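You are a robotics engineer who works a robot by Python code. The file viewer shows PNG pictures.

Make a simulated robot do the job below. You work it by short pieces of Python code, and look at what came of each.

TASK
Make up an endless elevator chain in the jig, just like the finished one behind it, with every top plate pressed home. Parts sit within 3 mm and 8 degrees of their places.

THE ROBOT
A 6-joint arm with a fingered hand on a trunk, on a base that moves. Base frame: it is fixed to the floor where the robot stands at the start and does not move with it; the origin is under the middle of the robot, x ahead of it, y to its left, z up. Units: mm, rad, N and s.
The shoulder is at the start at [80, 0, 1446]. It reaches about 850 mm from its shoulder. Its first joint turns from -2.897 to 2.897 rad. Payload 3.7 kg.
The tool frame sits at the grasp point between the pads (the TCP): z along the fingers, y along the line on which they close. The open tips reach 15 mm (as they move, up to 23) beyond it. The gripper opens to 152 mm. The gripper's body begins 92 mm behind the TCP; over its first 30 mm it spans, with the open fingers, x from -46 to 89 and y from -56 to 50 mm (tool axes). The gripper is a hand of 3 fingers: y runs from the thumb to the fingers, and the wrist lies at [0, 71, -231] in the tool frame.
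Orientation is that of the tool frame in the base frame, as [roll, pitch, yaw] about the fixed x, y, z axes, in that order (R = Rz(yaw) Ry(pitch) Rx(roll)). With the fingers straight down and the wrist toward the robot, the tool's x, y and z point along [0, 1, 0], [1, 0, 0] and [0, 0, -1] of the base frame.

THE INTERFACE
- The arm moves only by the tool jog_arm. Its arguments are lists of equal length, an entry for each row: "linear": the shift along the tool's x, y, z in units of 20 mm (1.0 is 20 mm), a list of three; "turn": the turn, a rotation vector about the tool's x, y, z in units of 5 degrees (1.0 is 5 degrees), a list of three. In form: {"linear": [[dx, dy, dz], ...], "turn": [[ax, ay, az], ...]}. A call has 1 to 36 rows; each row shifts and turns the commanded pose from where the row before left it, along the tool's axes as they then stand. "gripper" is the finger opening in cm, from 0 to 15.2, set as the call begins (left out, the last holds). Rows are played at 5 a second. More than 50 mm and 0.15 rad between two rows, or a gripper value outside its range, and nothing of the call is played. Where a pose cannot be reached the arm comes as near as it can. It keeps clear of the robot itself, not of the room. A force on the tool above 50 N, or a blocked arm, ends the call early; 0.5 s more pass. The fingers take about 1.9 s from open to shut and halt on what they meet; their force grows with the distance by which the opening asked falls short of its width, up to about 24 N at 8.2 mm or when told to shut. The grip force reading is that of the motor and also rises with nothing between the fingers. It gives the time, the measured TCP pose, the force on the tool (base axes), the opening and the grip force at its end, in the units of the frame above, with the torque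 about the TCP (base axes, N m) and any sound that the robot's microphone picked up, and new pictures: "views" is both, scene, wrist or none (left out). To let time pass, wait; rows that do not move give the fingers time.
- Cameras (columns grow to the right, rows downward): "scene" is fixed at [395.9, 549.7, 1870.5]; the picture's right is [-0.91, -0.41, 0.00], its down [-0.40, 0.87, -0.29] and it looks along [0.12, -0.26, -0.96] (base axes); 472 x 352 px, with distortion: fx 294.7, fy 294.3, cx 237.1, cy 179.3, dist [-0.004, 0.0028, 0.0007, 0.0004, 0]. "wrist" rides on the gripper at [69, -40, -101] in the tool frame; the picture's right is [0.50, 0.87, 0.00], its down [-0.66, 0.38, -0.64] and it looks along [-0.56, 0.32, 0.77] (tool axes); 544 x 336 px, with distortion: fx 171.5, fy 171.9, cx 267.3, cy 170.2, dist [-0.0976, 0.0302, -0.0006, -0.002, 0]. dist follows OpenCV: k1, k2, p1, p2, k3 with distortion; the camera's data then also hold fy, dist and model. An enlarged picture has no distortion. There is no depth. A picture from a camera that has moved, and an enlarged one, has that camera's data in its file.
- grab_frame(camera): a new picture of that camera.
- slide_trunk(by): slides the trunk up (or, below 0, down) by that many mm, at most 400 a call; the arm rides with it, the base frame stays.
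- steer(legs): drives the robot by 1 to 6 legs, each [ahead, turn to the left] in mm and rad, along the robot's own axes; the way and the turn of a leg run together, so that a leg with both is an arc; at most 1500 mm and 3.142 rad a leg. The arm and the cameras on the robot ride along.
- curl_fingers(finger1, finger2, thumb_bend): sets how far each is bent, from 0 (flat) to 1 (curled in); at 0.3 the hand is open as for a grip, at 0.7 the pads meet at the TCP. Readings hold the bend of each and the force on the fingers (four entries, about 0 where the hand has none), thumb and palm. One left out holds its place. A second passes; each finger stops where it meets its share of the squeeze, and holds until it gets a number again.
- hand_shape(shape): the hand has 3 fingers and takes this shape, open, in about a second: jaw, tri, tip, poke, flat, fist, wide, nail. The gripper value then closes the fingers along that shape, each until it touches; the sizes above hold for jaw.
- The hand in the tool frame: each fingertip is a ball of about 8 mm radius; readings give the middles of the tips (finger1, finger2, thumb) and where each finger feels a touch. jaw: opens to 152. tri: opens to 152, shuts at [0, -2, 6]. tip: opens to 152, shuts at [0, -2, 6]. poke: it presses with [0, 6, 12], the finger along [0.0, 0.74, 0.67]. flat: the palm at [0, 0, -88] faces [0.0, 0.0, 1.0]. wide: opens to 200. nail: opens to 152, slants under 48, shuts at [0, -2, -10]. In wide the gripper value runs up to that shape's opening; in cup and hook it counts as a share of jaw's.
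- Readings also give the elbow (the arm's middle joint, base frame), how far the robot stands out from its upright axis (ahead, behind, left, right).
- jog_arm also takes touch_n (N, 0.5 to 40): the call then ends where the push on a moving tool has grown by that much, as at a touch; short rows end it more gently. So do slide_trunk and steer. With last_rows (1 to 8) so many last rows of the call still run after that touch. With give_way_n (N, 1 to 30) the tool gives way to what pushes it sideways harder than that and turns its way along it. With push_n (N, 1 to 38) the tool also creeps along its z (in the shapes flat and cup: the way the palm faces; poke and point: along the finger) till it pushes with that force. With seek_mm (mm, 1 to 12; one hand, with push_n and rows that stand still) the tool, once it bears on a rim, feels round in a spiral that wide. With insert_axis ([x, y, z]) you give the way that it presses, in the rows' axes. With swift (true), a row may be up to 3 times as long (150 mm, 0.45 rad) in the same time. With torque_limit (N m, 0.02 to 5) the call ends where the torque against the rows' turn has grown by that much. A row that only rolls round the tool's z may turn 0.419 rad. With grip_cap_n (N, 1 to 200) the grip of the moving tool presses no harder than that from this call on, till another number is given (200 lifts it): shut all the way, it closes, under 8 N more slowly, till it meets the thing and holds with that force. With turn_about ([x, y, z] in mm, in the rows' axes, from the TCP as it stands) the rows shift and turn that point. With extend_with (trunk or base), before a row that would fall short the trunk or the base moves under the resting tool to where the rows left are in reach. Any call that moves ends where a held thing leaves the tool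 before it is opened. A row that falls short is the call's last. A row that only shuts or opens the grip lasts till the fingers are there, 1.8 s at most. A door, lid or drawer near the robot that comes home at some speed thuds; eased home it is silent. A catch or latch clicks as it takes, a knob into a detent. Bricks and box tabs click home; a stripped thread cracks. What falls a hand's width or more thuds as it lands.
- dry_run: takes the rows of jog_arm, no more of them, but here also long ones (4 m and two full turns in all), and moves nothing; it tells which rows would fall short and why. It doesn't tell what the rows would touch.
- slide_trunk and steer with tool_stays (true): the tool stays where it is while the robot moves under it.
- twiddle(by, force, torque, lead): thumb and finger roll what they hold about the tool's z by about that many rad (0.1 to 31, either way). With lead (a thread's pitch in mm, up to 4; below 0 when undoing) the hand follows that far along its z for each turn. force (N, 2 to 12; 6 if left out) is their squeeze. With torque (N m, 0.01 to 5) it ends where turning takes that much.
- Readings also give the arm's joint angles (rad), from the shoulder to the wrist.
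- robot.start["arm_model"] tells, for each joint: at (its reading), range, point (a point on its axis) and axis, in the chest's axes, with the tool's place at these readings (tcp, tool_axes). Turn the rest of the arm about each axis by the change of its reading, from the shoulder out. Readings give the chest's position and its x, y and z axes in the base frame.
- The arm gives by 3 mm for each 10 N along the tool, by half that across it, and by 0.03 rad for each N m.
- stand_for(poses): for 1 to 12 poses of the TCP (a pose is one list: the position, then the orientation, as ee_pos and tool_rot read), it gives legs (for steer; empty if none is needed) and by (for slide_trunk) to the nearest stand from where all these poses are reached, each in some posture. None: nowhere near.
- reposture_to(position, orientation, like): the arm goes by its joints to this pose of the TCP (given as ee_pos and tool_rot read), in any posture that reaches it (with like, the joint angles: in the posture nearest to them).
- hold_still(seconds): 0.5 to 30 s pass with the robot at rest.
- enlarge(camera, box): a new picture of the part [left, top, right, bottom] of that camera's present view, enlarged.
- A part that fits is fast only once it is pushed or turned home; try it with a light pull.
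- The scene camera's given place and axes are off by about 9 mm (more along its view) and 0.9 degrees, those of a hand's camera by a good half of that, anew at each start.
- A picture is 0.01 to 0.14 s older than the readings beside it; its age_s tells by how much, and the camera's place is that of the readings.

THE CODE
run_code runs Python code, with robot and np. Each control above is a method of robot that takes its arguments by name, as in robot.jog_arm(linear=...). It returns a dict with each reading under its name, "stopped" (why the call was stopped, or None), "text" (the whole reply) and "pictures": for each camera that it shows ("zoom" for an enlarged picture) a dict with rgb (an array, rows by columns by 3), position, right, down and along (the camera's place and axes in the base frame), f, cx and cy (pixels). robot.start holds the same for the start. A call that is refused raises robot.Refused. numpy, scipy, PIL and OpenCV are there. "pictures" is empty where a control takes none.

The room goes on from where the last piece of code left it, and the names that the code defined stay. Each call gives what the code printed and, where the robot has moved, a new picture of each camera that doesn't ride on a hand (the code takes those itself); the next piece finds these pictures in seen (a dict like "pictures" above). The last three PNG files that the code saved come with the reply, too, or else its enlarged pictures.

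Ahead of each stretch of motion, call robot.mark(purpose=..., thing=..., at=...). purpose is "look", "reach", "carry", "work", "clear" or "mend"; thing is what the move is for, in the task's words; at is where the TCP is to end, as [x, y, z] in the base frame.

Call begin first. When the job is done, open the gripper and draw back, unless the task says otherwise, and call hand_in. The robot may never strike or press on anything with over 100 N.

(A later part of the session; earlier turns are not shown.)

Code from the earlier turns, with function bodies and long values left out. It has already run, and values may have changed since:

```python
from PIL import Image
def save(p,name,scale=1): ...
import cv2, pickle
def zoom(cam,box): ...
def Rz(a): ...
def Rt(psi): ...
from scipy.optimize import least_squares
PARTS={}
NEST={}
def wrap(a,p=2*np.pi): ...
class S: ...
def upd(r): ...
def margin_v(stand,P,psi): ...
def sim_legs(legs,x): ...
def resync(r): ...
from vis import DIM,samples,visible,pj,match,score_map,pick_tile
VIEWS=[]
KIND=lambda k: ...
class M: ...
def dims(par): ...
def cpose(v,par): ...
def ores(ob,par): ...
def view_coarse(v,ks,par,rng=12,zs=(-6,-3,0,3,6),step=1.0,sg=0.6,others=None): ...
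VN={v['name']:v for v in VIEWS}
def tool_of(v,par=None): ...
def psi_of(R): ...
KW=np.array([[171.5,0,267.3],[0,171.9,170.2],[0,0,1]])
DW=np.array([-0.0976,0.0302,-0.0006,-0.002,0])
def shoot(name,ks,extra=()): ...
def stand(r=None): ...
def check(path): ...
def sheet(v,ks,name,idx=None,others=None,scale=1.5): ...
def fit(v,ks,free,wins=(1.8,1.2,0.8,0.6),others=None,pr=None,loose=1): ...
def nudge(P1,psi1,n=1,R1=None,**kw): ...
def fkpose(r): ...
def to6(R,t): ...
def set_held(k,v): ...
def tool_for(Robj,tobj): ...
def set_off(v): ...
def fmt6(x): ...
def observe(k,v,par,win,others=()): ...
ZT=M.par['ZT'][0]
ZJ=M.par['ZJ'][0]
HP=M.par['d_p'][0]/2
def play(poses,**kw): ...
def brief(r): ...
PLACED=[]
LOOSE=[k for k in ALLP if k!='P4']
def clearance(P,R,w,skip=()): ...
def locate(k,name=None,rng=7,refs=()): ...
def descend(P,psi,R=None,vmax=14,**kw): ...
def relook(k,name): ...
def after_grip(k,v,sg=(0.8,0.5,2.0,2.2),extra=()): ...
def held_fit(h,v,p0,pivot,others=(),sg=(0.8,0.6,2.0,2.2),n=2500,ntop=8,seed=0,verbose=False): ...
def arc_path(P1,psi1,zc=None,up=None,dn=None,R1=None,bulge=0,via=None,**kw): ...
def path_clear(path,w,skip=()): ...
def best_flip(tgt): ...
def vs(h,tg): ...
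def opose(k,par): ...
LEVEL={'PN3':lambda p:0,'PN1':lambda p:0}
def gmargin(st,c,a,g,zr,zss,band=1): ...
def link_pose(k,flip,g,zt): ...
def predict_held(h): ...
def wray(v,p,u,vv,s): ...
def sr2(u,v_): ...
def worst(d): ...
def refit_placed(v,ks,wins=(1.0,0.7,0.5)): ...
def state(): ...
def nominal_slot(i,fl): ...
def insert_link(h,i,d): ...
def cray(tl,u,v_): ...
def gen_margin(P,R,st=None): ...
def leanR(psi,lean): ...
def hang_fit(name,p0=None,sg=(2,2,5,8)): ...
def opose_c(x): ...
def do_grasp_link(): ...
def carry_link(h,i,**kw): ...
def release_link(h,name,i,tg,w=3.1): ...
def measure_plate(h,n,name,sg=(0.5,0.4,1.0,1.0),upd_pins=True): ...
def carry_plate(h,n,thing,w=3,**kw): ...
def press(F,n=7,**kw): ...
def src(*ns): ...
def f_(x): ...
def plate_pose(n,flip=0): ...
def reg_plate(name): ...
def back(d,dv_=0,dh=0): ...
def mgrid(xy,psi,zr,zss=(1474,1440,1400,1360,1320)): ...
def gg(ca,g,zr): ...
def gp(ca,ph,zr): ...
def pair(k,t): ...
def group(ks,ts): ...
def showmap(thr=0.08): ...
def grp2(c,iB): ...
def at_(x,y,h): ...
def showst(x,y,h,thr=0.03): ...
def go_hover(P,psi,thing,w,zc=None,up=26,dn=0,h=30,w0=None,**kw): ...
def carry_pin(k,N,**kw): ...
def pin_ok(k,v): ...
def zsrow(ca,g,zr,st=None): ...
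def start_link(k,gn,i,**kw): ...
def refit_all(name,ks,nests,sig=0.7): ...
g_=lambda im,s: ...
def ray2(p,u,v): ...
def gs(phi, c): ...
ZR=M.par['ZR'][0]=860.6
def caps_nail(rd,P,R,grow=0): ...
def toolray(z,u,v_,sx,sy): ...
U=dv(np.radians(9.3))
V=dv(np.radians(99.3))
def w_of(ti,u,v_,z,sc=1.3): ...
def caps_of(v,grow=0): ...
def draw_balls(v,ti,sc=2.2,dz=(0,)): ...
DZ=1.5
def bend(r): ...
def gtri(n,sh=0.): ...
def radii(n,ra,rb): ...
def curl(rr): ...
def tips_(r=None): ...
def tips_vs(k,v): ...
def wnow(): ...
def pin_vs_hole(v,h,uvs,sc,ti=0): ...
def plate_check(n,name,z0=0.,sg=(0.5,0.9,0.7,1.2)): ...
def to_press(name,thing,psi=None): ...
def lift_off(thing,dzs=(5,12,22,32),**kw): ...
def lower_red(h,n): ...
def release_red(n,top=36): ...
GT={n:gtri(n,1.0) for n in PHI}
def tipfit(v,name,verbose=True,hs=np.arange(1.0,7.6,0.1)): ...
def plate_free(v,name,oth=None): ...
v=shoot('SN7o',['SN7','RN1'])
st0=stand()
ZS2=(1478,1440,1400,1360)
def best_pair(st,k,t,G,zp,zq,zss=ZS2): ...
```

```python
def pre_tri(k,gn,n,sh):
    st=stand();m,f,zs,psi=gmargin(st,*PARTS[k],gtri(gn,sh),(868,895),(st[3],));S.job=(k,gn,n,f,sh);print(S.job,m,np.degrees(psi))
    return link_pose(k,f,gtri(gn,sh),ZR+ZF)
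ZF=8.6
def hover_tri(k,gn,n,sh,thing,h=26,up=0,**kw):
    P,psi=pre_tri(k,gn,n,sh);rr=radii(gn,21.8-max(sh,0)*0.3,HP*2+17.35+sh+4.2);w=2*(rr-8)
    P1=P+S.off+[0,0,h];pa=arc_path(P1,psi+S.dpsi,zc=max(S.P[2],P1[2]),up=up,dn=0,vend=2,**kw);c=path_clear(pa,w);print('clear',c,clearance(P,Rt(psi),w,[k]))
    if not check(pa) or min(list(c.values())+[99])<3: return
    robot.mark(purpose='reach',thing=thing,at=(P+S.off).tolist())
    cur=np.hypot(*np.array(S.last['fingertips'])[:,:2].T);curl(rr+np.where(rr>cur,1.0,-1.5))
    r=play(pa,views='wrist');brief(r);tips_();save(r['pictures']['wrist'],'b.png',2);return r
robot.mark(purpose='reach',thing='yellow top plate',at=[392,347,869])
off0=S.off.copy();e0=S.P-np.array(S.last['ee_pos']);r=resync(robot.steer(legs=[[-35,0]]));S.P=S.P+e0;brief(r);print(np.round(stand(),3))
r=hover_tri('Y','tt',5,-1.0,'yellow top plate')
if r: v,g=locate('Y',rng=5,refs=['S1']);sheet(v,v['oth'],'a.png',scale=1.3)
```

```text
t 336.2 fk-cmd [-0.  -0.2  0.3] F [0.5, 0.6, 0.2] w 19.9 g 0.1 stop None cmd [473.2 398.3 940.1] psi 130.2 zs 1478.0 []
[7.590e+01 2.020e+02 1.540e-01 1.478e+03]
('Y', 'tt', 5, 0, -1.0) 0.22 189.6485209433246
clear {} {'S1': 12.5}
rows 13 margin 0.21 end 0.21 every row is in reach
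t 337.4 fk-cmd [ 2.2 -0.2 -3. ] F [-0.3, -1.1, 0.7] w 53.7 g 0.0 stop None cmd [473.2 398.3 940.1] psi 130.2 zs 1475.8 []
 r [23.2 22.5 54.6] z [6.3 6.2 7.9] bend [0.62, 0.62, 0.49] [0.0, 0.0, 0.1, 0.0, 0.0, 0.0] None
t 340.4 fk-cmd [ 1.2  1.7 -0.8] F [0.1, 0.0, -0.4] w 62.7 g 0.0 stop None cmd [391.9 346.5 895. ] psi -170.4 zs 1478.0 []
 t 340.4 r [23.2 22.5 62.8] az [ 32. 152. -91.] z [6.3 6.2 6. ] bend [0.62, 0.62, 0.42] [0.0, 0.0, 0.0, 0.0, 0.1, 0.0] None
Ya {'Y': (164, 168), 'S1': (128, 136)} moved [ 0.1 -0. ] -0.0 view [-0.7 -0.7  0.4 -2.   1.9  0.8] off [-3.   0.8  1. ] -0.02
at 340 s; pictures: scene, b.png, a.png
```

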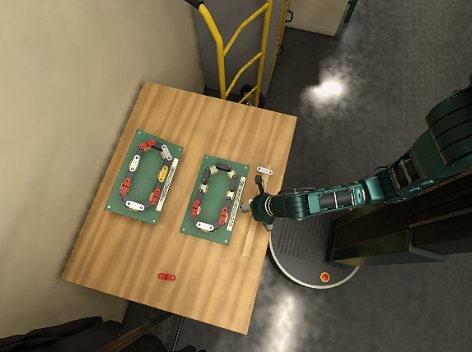

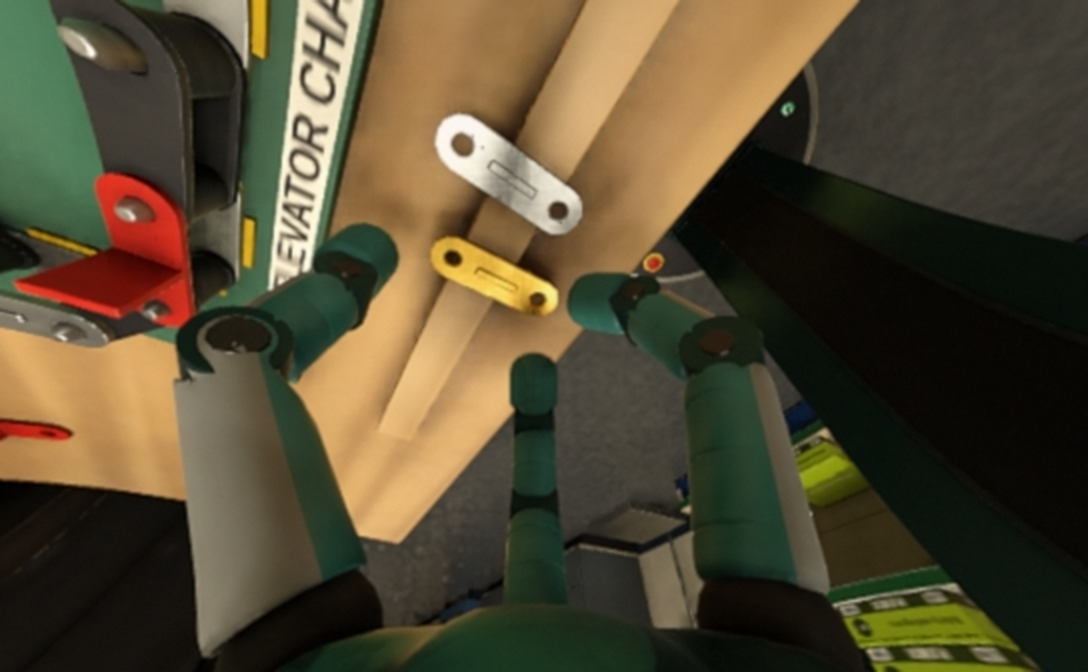

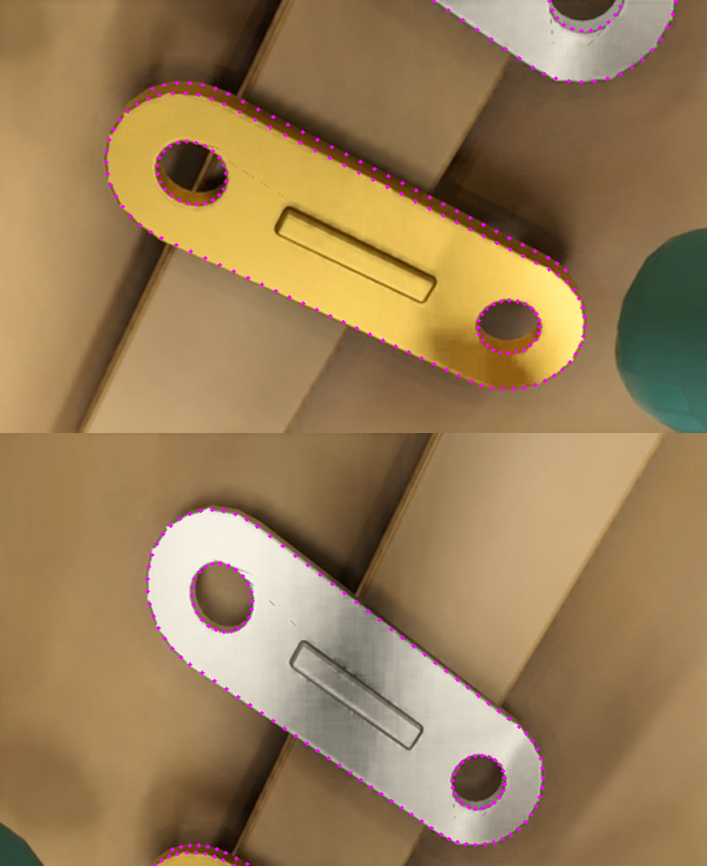

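```python
def grasp_tri():
    k,gn,n,f,sh=S.job;P,psi=link_pose(k,f,gtri(gn,sh),ZR+ZF)
    r=descend(P,psi,grip_cap_n=10);brief(r);tips_()
    v,Pt,R,q=relook(k,k+'g');e=P-Pt;print(q,'err',e.round(2),np.degrees(wrap(psi-psi_of(R))).round(2));t=tips_vs(k,v)
    if q[k][0]<0.7*q[k][1] or np.linalg.norm(e)>3.5: return v,False
    if np.hypot(*e[:2])>1.5 or abs(e[2])>0.9:
        r=nudge(P+S.off,psi+S.dpsi);v,Pt,R,q=relook(k,k+'g');print(' nudged',(P-Pt).round(2));t=tips_vs(k,v)
    if not(0.3<t[:,2].mean()<3.7): return v,False
    r=curl(radii(gn,13.0,54.0))
    for _ in range(2):
        if min(np.array(S.last['finger forces'])[[0,1,4]])>1.8: break
        r=upd(robot.hold_still(seconds=0.5));tips_()
    v2=after_grip(k,v,(1.5,0.6,2,2));print(S.ht.round(1));t=tips_vs(k+'h',v2);S.held=k+'h'
    return v2,min(np.array(S.last['finger forces'])[[0,1,4]])>1.5 and np.degrees(np.hypot(*M.par[k+'h'][4:]))<4
v,ok=grasp_tri();print(ok);sheet(v,v['oth'],'a.png',[0],scale=2)
```

```text
t 341.3 fk-cmd [ 1.5  0.7 -0.1] F [0.0, -1.3, 0.3] w 63.3 g 0.1 stop None cmd [390.2 346.6 870.2] psi -170.4 zs 1478.0 []
 t 341.3 r [23.2 22.5 64.3] az [ 32. 152. -89.] z [6.3 6.2 5.7] bend [0.62, 0.62, 0.42] [0.0, 0.0, 0.0, 0.0, 0.1, 0.0] None
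{'Y': (164, 169)} err [ 0.31  0.83 -0.45] 0.05
 tips in plate frame (z from mid-plane) [[-32.4, -20.5, 3.1], [-30.8, 19.0, 2.9], [44.2, -1.7, 3.1]] gaps [6.3 4.2 6.2]
t 342.6 fk-cmd [1.8 1.2 0.5] F [0.8, 0.1, -0.2] w 51.2 g 5.4 stop None cmd [390.2 346.6 870.2] psi -170.4 zs 1478.0 []
 r [16.2 16.3 56.7] z [6.9 7.2 6.1] bend [0.65, 0.66, 0.45] [3.5, 3.6, 0.0, 0.0, 2.0, 0.0] [[9.7, 5.3, 8.3], [-8.0, 4.2, 9.0], [-0.5, -50.3, 6.6]]
 gripped {'Yh': (139, 149)} xy 0.63 -1.16 yaw 1.97 z 0.57 tilt 0.03 -1.59 sd xy 0.14 0.31 yaw 0.62 z 0.47 tilt 0.52 0.92
[  0.4 -20.6   8.3]
 tips in plate frame (z from mid-plane) [[-29.4, -12.4, 2.6], [-28.3, 15.4, 2.2], [36.2, -0.2, 1.1]] gaps [-2.2 -0.2 -1.7]
True
at 343 s; pictures: scene, a.png
```

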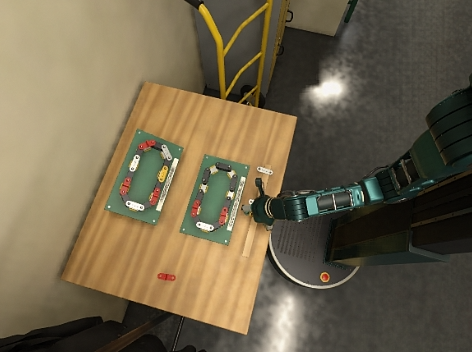

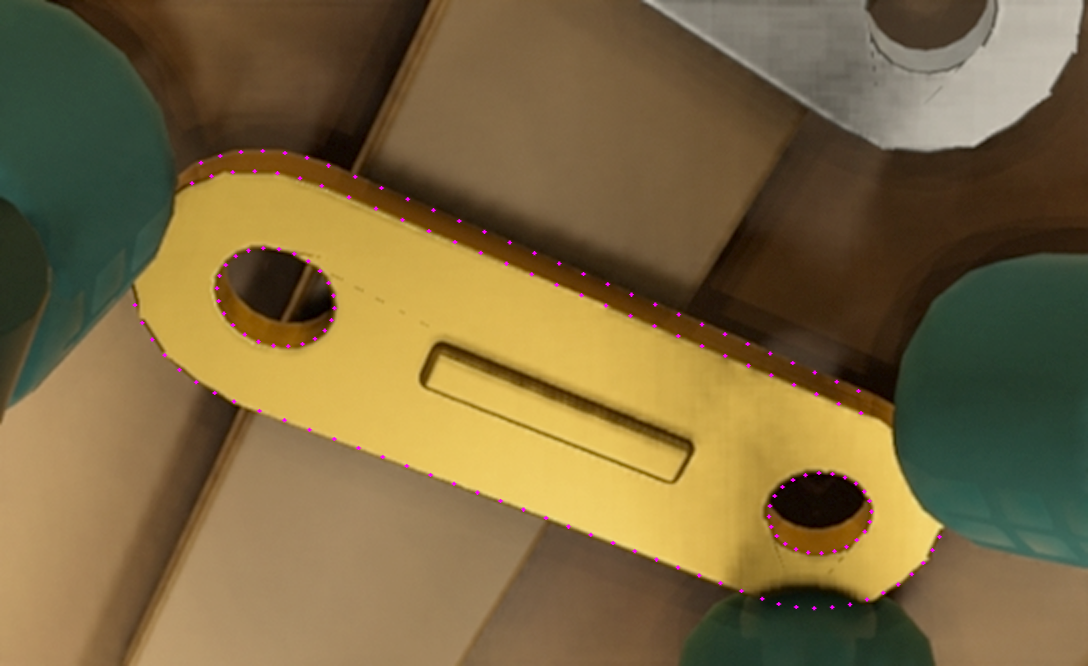

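```python
def lift_carry(thing,check_refs=(),**kw):
    k,gn,n,f,sh=S.job;h=k+'h';tg=plate_pose(n);tg=plate_pose(n,best_flip(tg));Pt,R=tool_for(*tg)
    robot.mark(purpose='carry',thing=thing,at=(Pt+S.off+[0,0,5]).tolist());ht0=S.ht.copy();v0=VIEWS[-1]
    P0=S.P.copy();r=play([(P0+[0,0,z],S.R.copy()) for z in(2,6,13,20)]);brief(r);tips_()
    predict_held(h);v=shoot(h+'l',[h]);M.par['v_'+v['name']]=M.par['v_'+v0['name']].copy();Pt,R=set_off(v);p0=to6(R@S.hR,Pt+R@S.ht)
    q,sd=held_fit(h,v,p0,Pt+R@[0,0,5],[],(1.0,0.7,1.5,2.5));set_held(h,v);print(q,S.ht.round(1),fmt6(M.par[h]));tips_vs(h,v);sheet(v,[h],'c.png',[0],scale=1.6)
    if q[h][0]<0.75*q[h][1] or np.degrees(np.hypot(*M.par[h][4:]))>6 or min(np.array(S.last['finger forces'])[[0,1,4]])<1.2: print('HALT');return
    kw.setdefault('up',12);kw.setdefault('zbot',914);d=carry_plate(h,n,thing,w=wnow(),**kw);tips_();return d
d=lift_carry('yellow top plate')
```

```text
t 344.2 fk-cmd [0. 0. 0.] F [-0.7, 0.0, -1.3] w 48.9 g 0.1 stop stopped in row 4: the held thing left the tool; the commanded pose is now the measured one cmd [392.4 347.8 889.4] psi -170.5 zs 1478.0 []
 t 344.2 r [14.4 14.  56.1] az [ 30. 154. -90.] z [6.4 6.  5.6] bend [0.67, 0.67, 0.45] [0.0, 0.0, 0.0, 0.0, 0.0, 0.1] None
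{'Yh': (36, 142)} [  2.2 -18.9   8.4] xy 411.11 346.71 yaw 6.96 z 879.39 tilt -3.24 1.12
 tips in plate frame (z from mid-plane) [[-25.7, -11.5, 1.1], [-25.8, 13.5, 2.6], [37.0, 3.8, 3.9]] gaps [-4.8 -2.9 -0.6]
HALT
at 344 s; pictures: scene, c.png
```

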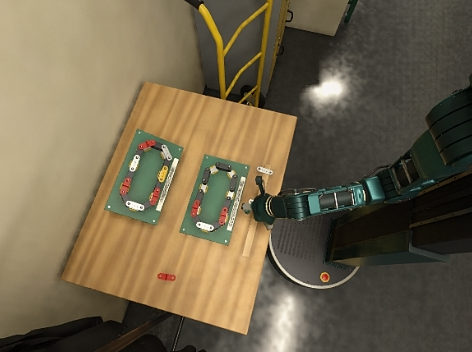

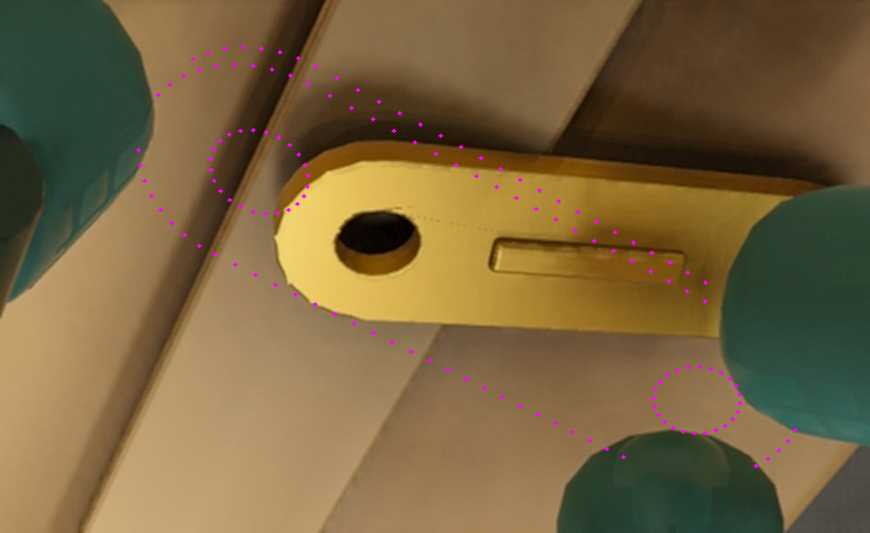

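```python
print(S.last['text']);S.held=None
p=robot.grab_frame(camera='wrist')['pictures']['wrist'];save(p,'b.png',2.5)
z=zoom('scene',[225,185,295,237]);Image.fromarray(cv2.resize(z['rgb'],None,fx=2,fy=2)).save('a.png')
```

```text
clock: 344.2
ee_pos: [392.1, 347.7, 888.4]
tool_rot: [3.135, -0.005, -1.404]
contact_force: [-0.7, 0.0, -1.3]
moment: [0.02, 0.0, 0.01]
grip_width: 48.9
grasp_force: 0.1
shape: fingers
bend: [0.67, 0.67, 0.45]
finger forces: [0.0, 0.0, 0.0, 0.0, 0.0, 0.1]
fingertips: [[12.4, 7.3, 6.4], [-12.6, 6.2, 6.0], [-0.1, -56.1, 5.6]]
joint angles: [-0.478, -0.272, 0.0, 1.901, -0.347, -1.019, -2.587]
elbow: [112.7, 181.6, 1141.7]
joints allow a turn about the tool's z of: [1.571, -0.175]
trunk travel left (down, up): [-838.0, 2.0]
robot x, y, heading: [77.8, 207.1, 0.155]
stands out: [416.0, 268.0, 304.0, 304.0]
chest position: [78.8, 203.5, 1478.0]
chest axes: [[0.9882, 0.1531, 0.0], [-0.1531, 0.9882, 0.0], [0.0, 0.0, 1.0]]
stopped in row 4: the held thing left the tool; the commanded pose is now the measured one
at 344 s; pictures: b.png, a.png
```

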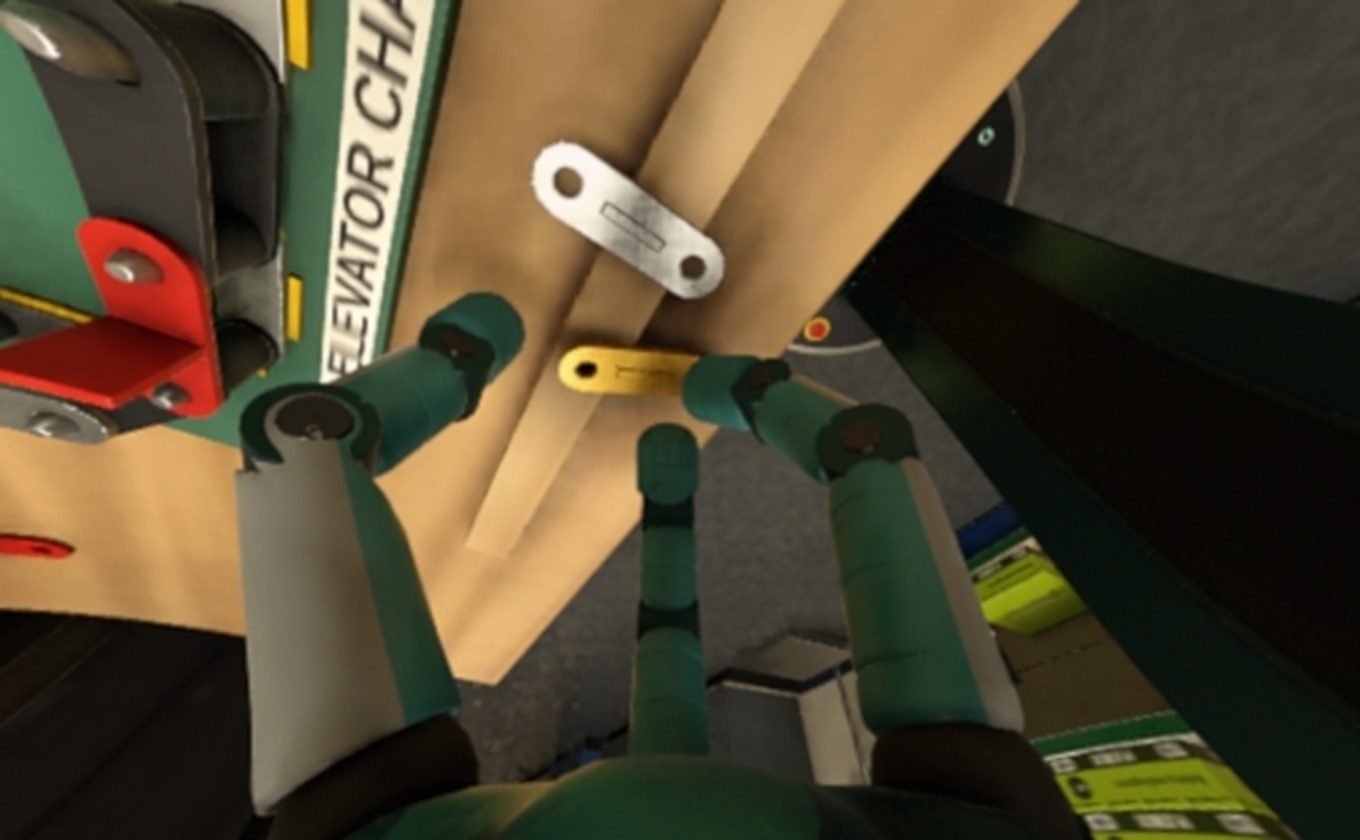

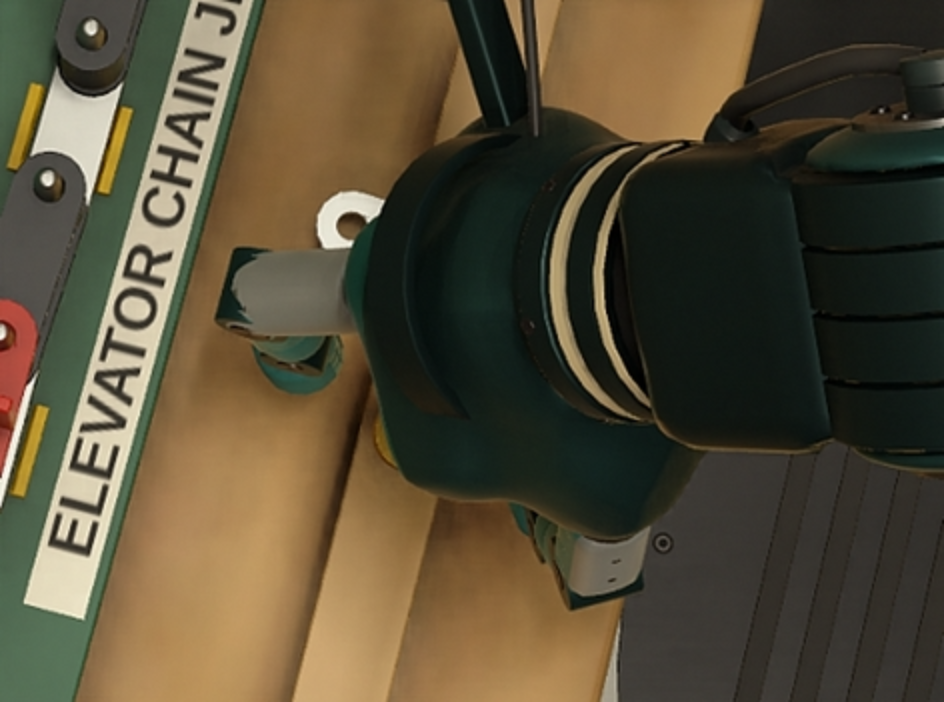

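```python
M.par['Y']=np.array([403,343,np.radians(40),858.,0,0]);LOOSE.append('Y') if 'Y' not in LOOSE else None
v=shoot('Ym',['Y','S1'],extra=[[215,120,307,180]]);nv='v_'+v['name'];M.par[nv][:3]-=view_coarse(v,['S1'],M.par,3,(-1,0,1),sg=0.4);print(fit(v,['S1'],[nv],wins=(1.2,0.8,0.6))[0]);Pt,R=set_off(v)
vl=VN['Yhl'];M.par['v_Yhl']=M.par[nv].copy();Rc,oc=cpose(vl,M.par);tl=vl['tiles'][0]
def wpt(u,v_,z,sc=1.6):
    d=Rc@np.array([(u/sc-tl['cx'])/tl['f'],(v_/sc-tl['cy'])/tl['f'],1]);return oc+d*(z-oc[2])/d[2]
outs=[]
for zA,zB in((863.3,863.3),(865.5,861.5),(866,860.5)):
    A=wpt(377,243,zA);B=wpt(588,261,zB);u=(A-B)/np.linalg.norm(A-B);print(np.linalg.norm(A-B).round(1),A.round(1),B.round(1))
    yv=np.cross([0,0,1],u);yv/=np.linalg.norm(yv);Rm=np.c_[u,yv,np.cross(u,yv)];p0=to6(Rm,A-u*HP-Rm[:,2]*2.7)
    q,sd=held_fit('Y',v,p0,A,[],(1.5,1.5,3,5),n=3000);outs.append((q['Y'][0],M.par['Y'].copy()));print(q,fmt6(M.par['Y']),'sd',fmt6(sd['Y']))
M.par['Y']=max(outs,key=lambda o:o[0])[1];Ry,ty=opose('Y',M.par)
for sx in(-30,-HP,0,HP,30):
    W=ty+Ry@[sx,0,0];print(sx,'s %.1f t %.1f z %.1f'%(W[:2]@U,W[:2]@V,W[2]))
sheet(v,['Y','S1'],'a.png',[0,len(v['tiles'])-1],scale=1.8)
```

```text
{'S1': (129, 136)}
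20.2 [416.9 359.7 863.3] [400.  348.6 863.3]
{'Y': (104, 118)} xy 400.32 347.39 yaw 29.14 z 861.43 tilt -0.87 -8.95 sd xy 0.27 0.75 yaw 1.09 z 1.18 tilt 1.04 1.37
20.6 [417.5 358.4 865.5] [399.3 349.5 861.5]
{'Y': (116, 120)} xy 400.23 348.41 yaw 26.19 z 859.97 tilt 1.49 -12.50 sd xy 0.28 0.67 yaw 0.94 z 1.05 tilt 0.89 1.22
21.0 [417.6 358.  866. ] [399.  350.  860.5]
{'Y': (119, 121)} xy 400.30 348.81 yaw 24.79 z 859.52 tilt 2.62 -14.21 sd xy 0.30 0.65 yaw 0.99 z 1.04 tilt 0.86 1.30
-30 s 423.4 t 271.5 z 852.3
-20.637377033684892 s 432.2 t 274.0 z 854.5
0 s 451.4 t 279.5 z 859.5
20.637377033684892 s 470.7 t 285.0 z 864.5
30 s 479.4 t 287.5 z 866.8
at 344 s; pictures: a.png
```

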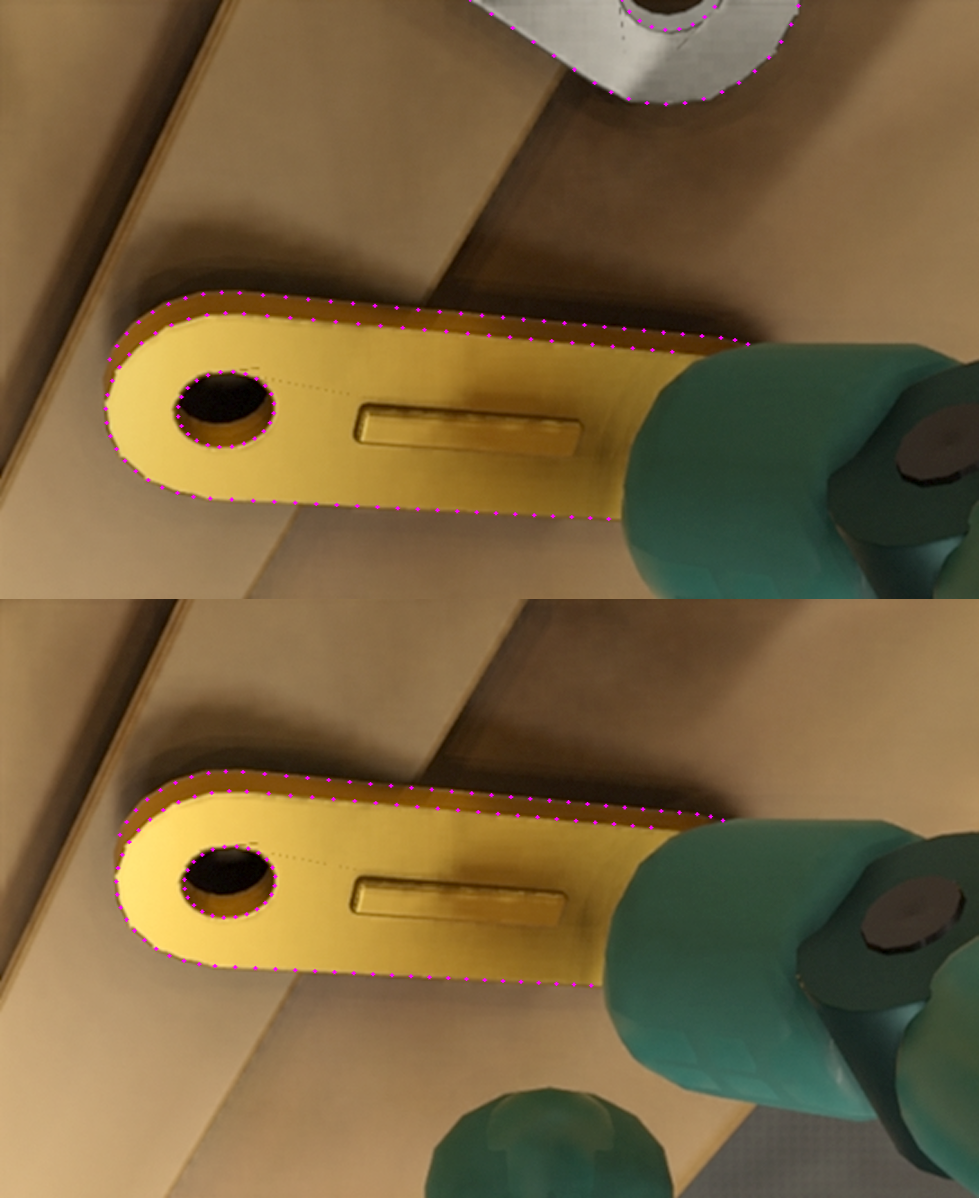

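```python
S0=460.1;U3=np.r_[U,0];V3=np.r_[V,0]
def lean_pose(x):
    tq,th,L=x   # where the axis crosses the rail's edge, yaw in the plane, length from the centre to that crossing
    reach=L*np.cos(th)+HP*np.cos(th)+9.35;al=np.arcsin((ZR-ZT)/reach);e1=U3*np.cos(al)+np.array([0,0,np.sin(al)]);nz=np.cross(e1,V3)
    u=e1*np.cos(th)+V3*np.sin(th);Q=U3*S0+V3*tq+[0,0,ZR];return np.c_[u,np.cross(nz,u),nz],Q-u*L
def lean_fit(v,x0):
    x=np.array(x0,float);Rc,oc=cpose(v,M.par)
    for win in(2.0,1.2,0.8,0.6):
        M.par['Y']=to6(*lean_pose(x));ob=observe('Y',v,M.par,win,['Y'])
        def f_(y): M.par['Y']=to6(*lean_pose(y));return ores(ob,M.par)
        x=least_squares(f_,x,loss='soft_l1',f_scale=0.2,x_scale=[1,.03,1]).x
    r_=f_(x);Ry,ty=lean_pose(x);print('lean',x[0].round(1),np.degrees(x[1]).round(1),x[2].round(1),(np.abs(r_)<0.25).sum(),ob['nvis'],fmt6(M.par['Y']))
    for sx in(-HP,0,HP): W=ty+Ry@[sx,0,0];print('  %.0f s %.1f t %.1f z %.1f'%(sx,W[:2]@U,W[:2]@V,W[2]),end=';')
    print();return x
xl=lean_fit(v,[281.8,np.radians(16),9.0])
Rc,oc=cpose(v,M.par)
for nm,uv,z_ in(('jig edge',(412,200),ZT),('jig edge top',(404,200),ZJ),('table edge',(870,245),ZT),('table edge',(600,565),ZT),('rail near',(575,440),ZR),('rail near',(790,100),ZR),('rail far',(520,435),ZR)):
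    n_=cv2.undistortPoints(np.array([[np.array(uv)/2.5]]),KW,DW)[0,0];d_=Rc@np.r_[n_,1];W=oc+d_*(z_-oc[2])/d_[2];print(nm,'s %.1f t %.1f'%(W[:2]@U,W[:2]@V))
for ps in(190,194,198,202): print(ps,[margin_v(stand(),np.r_[U*s_+V*t_,868],np.radians(ps))[0].round(2) for s_,t_ in((427,273),(446,281))])
```

```text
lean 282.8 15.6 9.4 116 121 xy 400.08 349.48 yaw 24.94 z 858.36 tilt 2.31 -14.12
  -21 s 432.0 t 274.7 z 853.4;  0 s 451.3 t 280.2 z 858.4;  21 s 470.6 t 285.8 z 863.3;
jig edge s 538.2 t 266.1
jig edge top s 537.4 t 263.7
table edge s 408.7 t 206.0
table edge s 407.8 t 413.7
rail near s 459.8 t 321.9
rail near s 458.3 t 190.9
rail far s 480.0 t 330.4
190 [np.float64(0.09), np.float64(0.24)]
194 [np.float64(0.07), np.float64(0.22)]
198 [np.float64(0.05), np.float64(0.2)]
202 [np.float64(0.04), np.float64(0.09)]
at 344 s; pictures: none, as the robot has not moved
```

```python
def W3(s_,t_,z): return np.r_[U*s_+V*t_,z]
psm=np.radians(195);robot.mark(purpose='mend',thing='yellow top plate',at=(W3(446,282,868)+S.off).tolist())
r=curl([11,11,72])
Pa=W3(426,273.6,ZT+16.8+13);r=nudge(Pa+S.off,psm+S.dpsi,n=3);brief(r);tips_()
def lean_look(name):
    global xl
    v=shoot(name,['Y','S1']);nv='v_'+v['name'];M.par[nv][:3]-=view_coarse(v,['S1'],M.par,3,(-1,0,1),sg=0.4);print(fit(v,['S1'],[nv],wins=(1.2,0.8,0.6))[0]);Pt,R=set_off(v)
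    xl=lean_fit(v,xl);T_=Pt+np.array(v['rd']['fingertips'])@R.T+[0,0,DZ];print(' TCP s %.1f t %.1f z %.1f'%(Pt[:2]@U,Pt[:2]@V,Pt[2]),'tips',[(round(p[:2]@U,1),round(p[:2]@V,1),round(p[2]-ZT,1)) for p in T_]);sheet(v,['Y','S1'],'a.png',[0],scale=2);return v
v=lean_look('Ym2')
```

```text
t 345.4 fk-cmd [-0.1  0.   0. ] F [-0.2, -0.9, 0.0] w 62.1 g 0.0 stop None cmd [392.4 347.8 889.4] psi -170.5 zs 1478.0 []
 r [11.6 11.3 69.8] z [5.8 6.1 6.1] bend [0.68, 0.68, 0.4] [0.0, 0.0, 0.1, 0.0, 0.1, 0.0] None
t 346.5 fk-cmd [-0.2 -1.5 -0.2] F [0.6, -0.4, 0.1] w 68.4 g 0.0 stop None cmd [375.7 341.7 881.9] psi -165.0 zs 1478.0 []
 t 346.5 r [11.6 11.3 77.4] az [ 27. 148. -90.] z [5.8 6.1 5.8] bend [0.68, 0.68, 0.37] [0.0, 0.0, 0.1, 0.0, 0.0, 0.0] None
{'S1': (126, 136)}
lean 282.8 15.4 9.5 157 164 xy 399.98 349.53 yaw 24.70 z 858.34 tilt 2.30 -14.07
  -21 s 431.9 t 274.8 z 853.4;  0 s 451.2 t 280.3 z 858.3;  21 s 470.5 t 285.8 z 863.2;
 TCP s 426.1 t 272.4 z 881.1 tips [(np.float64(421.9), np.float64(261.6), np.float64(25.7)), (np.float64(419.3), np.float64(281.3), np.float64(25.3)), (np.float64(503.1), np.float64(280.2), np.float64(26.1))]
at 346 s; pictures: scene, a.png
```

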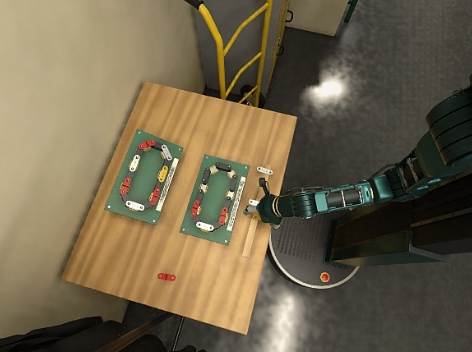

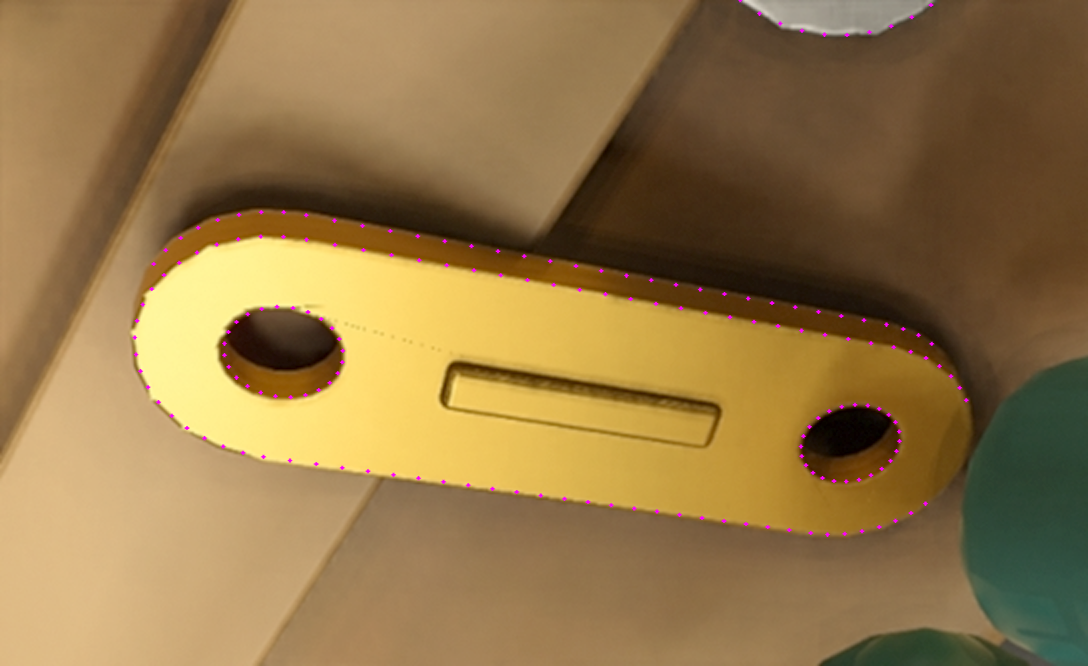

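```python
R0=Rz(S.dpsi)@Rt(psm);zp=867.8
pts=[W3(425.3,273.0,876),W3(425,273.2,871),W3(425,273.2,zp),W3(426.5,273.6,zp),W3(429,274.5,zp),W3(431.5,275.7,zp),W3(434,276.9,zp),W3(436.5,278.0,zp)]
P0=S.P.copy();f0=fkpose(S.last)[0];r=play([(p+S.off,R0) for p in pts],touch_n=5);brief(r);tips_()
xl=xl+[0,-0.08,-6];v=lean_look('Ym3')
```

```text
t 348.6 fk-cmd [-0.7 -0.1  0.6] F [-1.2, -0.1, 2.4] w 69.1 g 0.7 stop None cmd [385.  348.9 868.6] psi -165.1 zs 1478.1 []
 t 348.6 r [12.4 11.3 77.4] az [ 30. 148. -90.] z [7.4 6.1 5.8] bend [0.68, 0.68, 0.37] [1.3, 0.3, 0.0, 0.0, 0.1, 0.0] [[10.0, 4.4, 14.9], [-7.7, 3.3, 13.0], None]
{'S1': (115, 136)}
lean 283.9 15.8 4.6 77 130 xy 404.21 352.66 yaw 25.08 z 859.36 tilt 2.64 -16.14
  -21 s 436.8 t 277.1 z 853.8;  0 s 455.9 t 282.7 z 859.4;  21 s 474.9 t 288.3 z 865.0;
 TCP s 436.6 t 279.6 z 868.5 tips [(np.float64(431.6), np.float64(268.3), np.float64(11.6)), (np.float64(429.8), np.float64(288.5), np.float64(12.7)), (np.float64(513.6), np.float64(287.4), np.float64(13.3))]
at 349 s; pictures: scene, a.png
```

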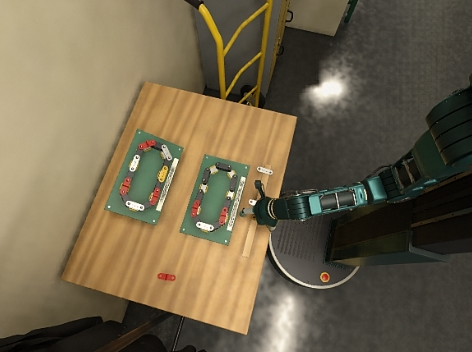

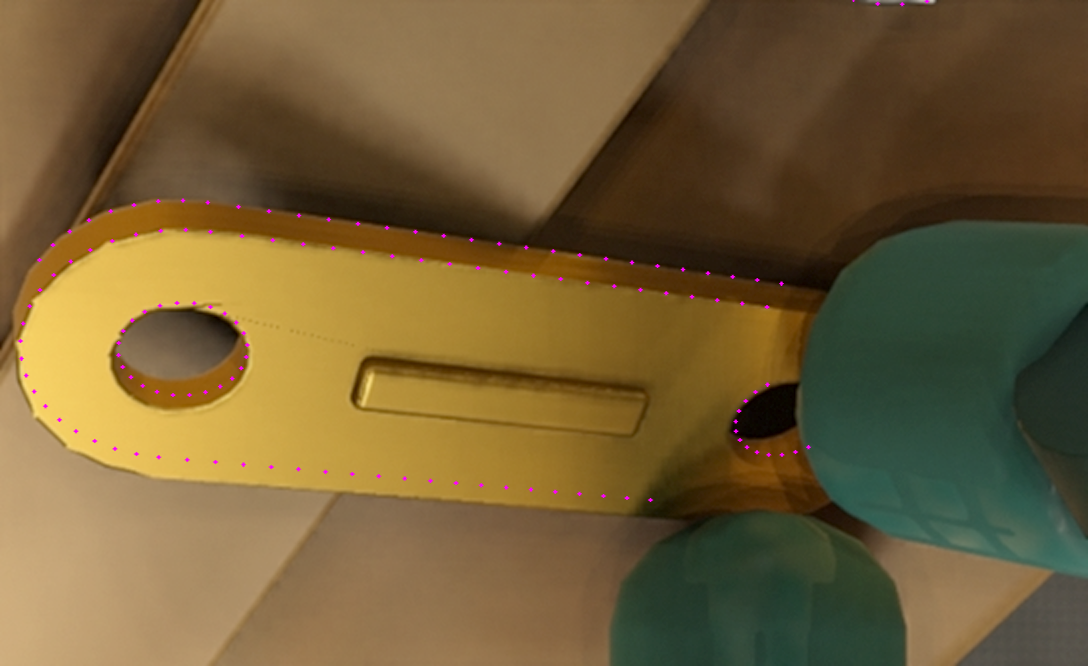

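```python
def free_look(name,v=None,sg=(1.2,1.0,3,5),p0=None):
    if p0 is not None: M.par['Y']=p0.copy()
    if v is None:
        v=shoot(name,['Y','S1']);nv='v_'+v['name'];M.par[nv][:3]-=view_coarse(v,['S1'],M.par,3,(-1,0,1),sg=0.4);print(fit(v,['S1'],[nv],wins=(1.2,0.8,0.6))[0])
    Pt,R=set_off(v);p0=M.par['Y'].copy();q,sd=held_fit('Y',v,p0,opose('Y',M.par)[1],[],sg,n=4000);print(q,fmt6(M.par['Y']),'sd',fmt6(sd['Y']));Ry,ty=opose('Y',M.par)
    for sx in(-30,-HP,0,HP,30): W=ty+Ry@[sx,0,0];print('  %.0f s %.1f t %.1f z %.1f'%(sx,W[:2]@U,W[:2]@V,W[2]),end=';')
    T_=Pt+np.array(v['rd']['fingertips'])@R.T+[0,0,DZ];print('\n roll %.1f'%np.degrees(np.arcsin(Ry[2,1])),' TCP s %.1f t %.1f z %.1f'%(Pt[:2]@U,Pt[:2]@V,Pt[2]),'tips',[(round(float(p[:2]@U),1),round(float(p[:2]@V),1),round(float(p[2]-ZT),1)) for p in T_]);sheet(v,['Y','S1'],'a.png',[0],scale=2);return v
v=free_look('',v)
```

```text
{'Y': (119, 131)} xy 404.42 352.36 yaw 24.07 z 861.03 tilt 8.28 -16.20 sd xy 0.25 0.44 yaw 0.82 z 0.66 tilt 0.53 1.08
  -30 s 428.5 t 275.2 z 851.7;  -21 s 437.1 t 277.4 z 854.6;  0 s 456.0 t 282.4 z 861.0;  21 s 475.0 t 287.3 z 867.5;  30 s 483.6 t 289.6 z 870.4;
 roll 0.9  TCP s 436.6 t 279.6 z 868.5 tips [(431.6, 268.3, 11.6), (429.8, 288.5, 12.7), (513.6, 287.4, 13.3)]
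at 349 s; pictures: a.png
```

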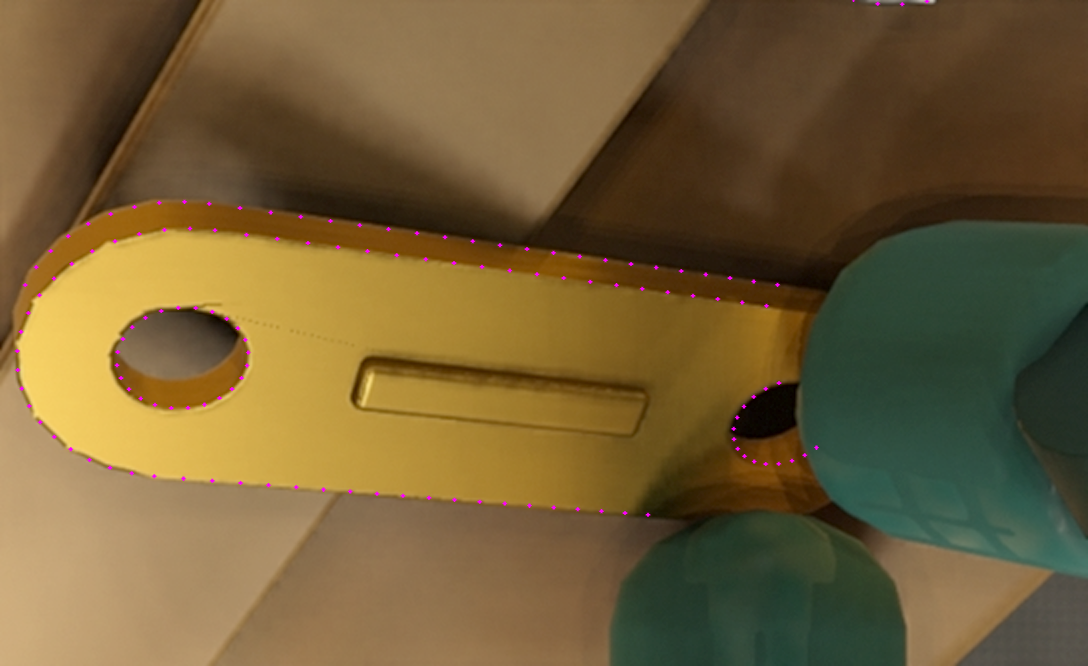

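```python
pts=[W3(438.5,280.8,868.4),W3(440.5,282.1,868.4),W3(442.5,283.4,868.6),W3(444.5,284.6,869.2),W3(446.3,285.6,869.8),W3(447.5,286.2,870.3)]
r=play([(p+S.off,R0) for p in pts],touch_n=6);brief(r);tips_()
p0=M.par['Y'].copy();p0[:2]=W3(466,285,0)[:2];p0[2]=np.radians(15);p0[3]=863;p0[4:]=[0.08,-0.36]
v=free_look('Ym4',p0=p0,sg=(2,1.5,6,5))
```

```text
t 350.4 fk-cmd [0. 0. 0.] F [0.5, 0.1, 1.2] w 69.8 g 0.1 stop stopped in row 6: the held thing left the tool; the commanded pose is now the measured one cmd [393.5 356.6 870.4] psi -165.1 zs 1478.0 []
 t 350.4 r [13.4 11.3 77.4] az [ 28. 148. -90.] z [6.2 6.1 5.8] bend [0.67, 0.68, 0.37] [0.0, 0.1, 0.1, 0.0, 0.0, 0.0] None
{'S1': (130, 136)}
{'Y': (139, 141)} xy 414.25 361.25 yaw 21.82 z 865.33 tilt 3.88 -22.42 sd xy 0.24 0.46 yaw 0.77 z 0.66 tilt 0.43 0.81
  -30 s 440.2 t 283.1 z 854.0;  -21 s 448.6 t 285.1 z 857.5;  0 s 467.2 t 289.6 z 865.3;  21 s 485.8 t 294.0 z 873.1;  30 s 494.2 t 296.0 z 876.7;
 roll -4.6  TCP s 446.9 t 285.8 z 870.1 tips [(441.7, 273.4, 14.4), (440.1, 294.7, 14.3), (523.9, 293.5, 15.0)]
at 350 s; pictures: scene, a.png
```

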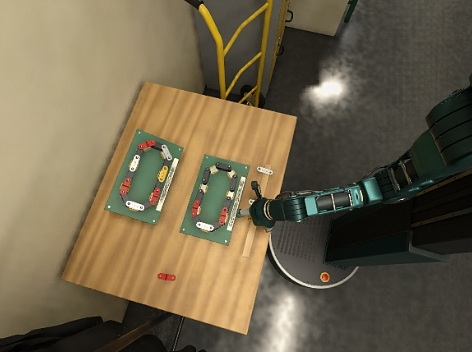

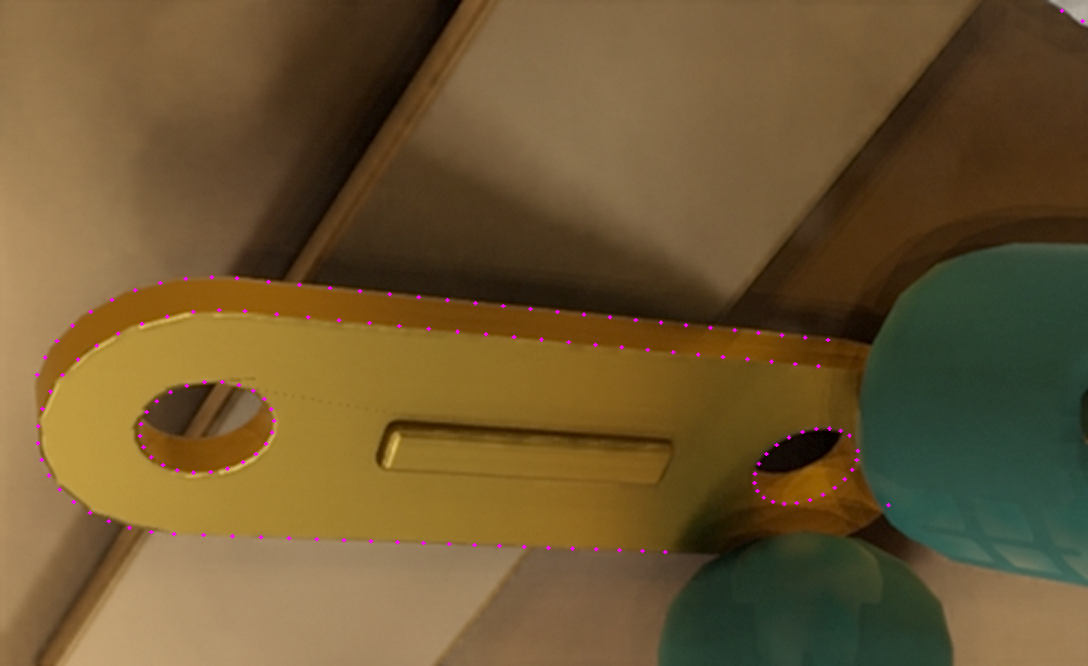

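```python
Pt,R=tool_of(v);R0=S.R.copy();pts=[W3(447.1,286.6,871.8),W3(447.3,287.6,873.8),W3(447.4,288.4,875.8),W3(447.2,288.6,877.8),W3(446.5,288.4,880),W3(446,288,883)]
r=play([(p+S.off,R0) for p in pts]);brief(r);tips_()
p0=M.par['Y'].copy();p0[:2]=W3(468,290,0)[:2];p0[2]=np.radians(18);p0[3]=ZR;p0[4:]=0
v=free_look('Ym5',p0=p0,sg=(2,0.5,5,1))
```

```text
t 352.0 fk-cmd [-0.   0.4 -0.1] F [-0.3, 0.8, 0.3] w 69.4 g 0.1 stop None cmd [392.2 358.6 883.2] psi -165.1 zs 1478.0 []
 t 352.0 r [12.5 11.3 77.4] az [ 30. 148. -90.] z [6.1 6.1 5.8] bend [0.68, 0.68, 0.37] [0.0, 0.0, 0.1, 0.1, 0.0, 0.1] None
{'S1': (126, 136)}
{'Y': (131, 146)} xy 413.98 362.99 yaw 21.12 z 860.28 tilt 0.45 -0.15 sd xy 0.11 0.28 yaw 0.63 z 0.45 tilt 0.62 0.98
  -30 s 437.8 t 285.2 z 860.1;  -21 s 447.0 t 287.1 z 860.2;  0 s 467.2 t 291.3 z 860.3;  21 s 487.4 t 295.5 z 860.4;  30 s 496.6 t 297.5 z 860.4;
 roll 0.4  TCP s 445.7 t 288.3 z 882.7 tips [(440.5, 276.9, 27.0), (438.9, 297.2, 26.9), (522.7, 296.0, 27.6)]
at 352 s; pictures: scene, a.png
```

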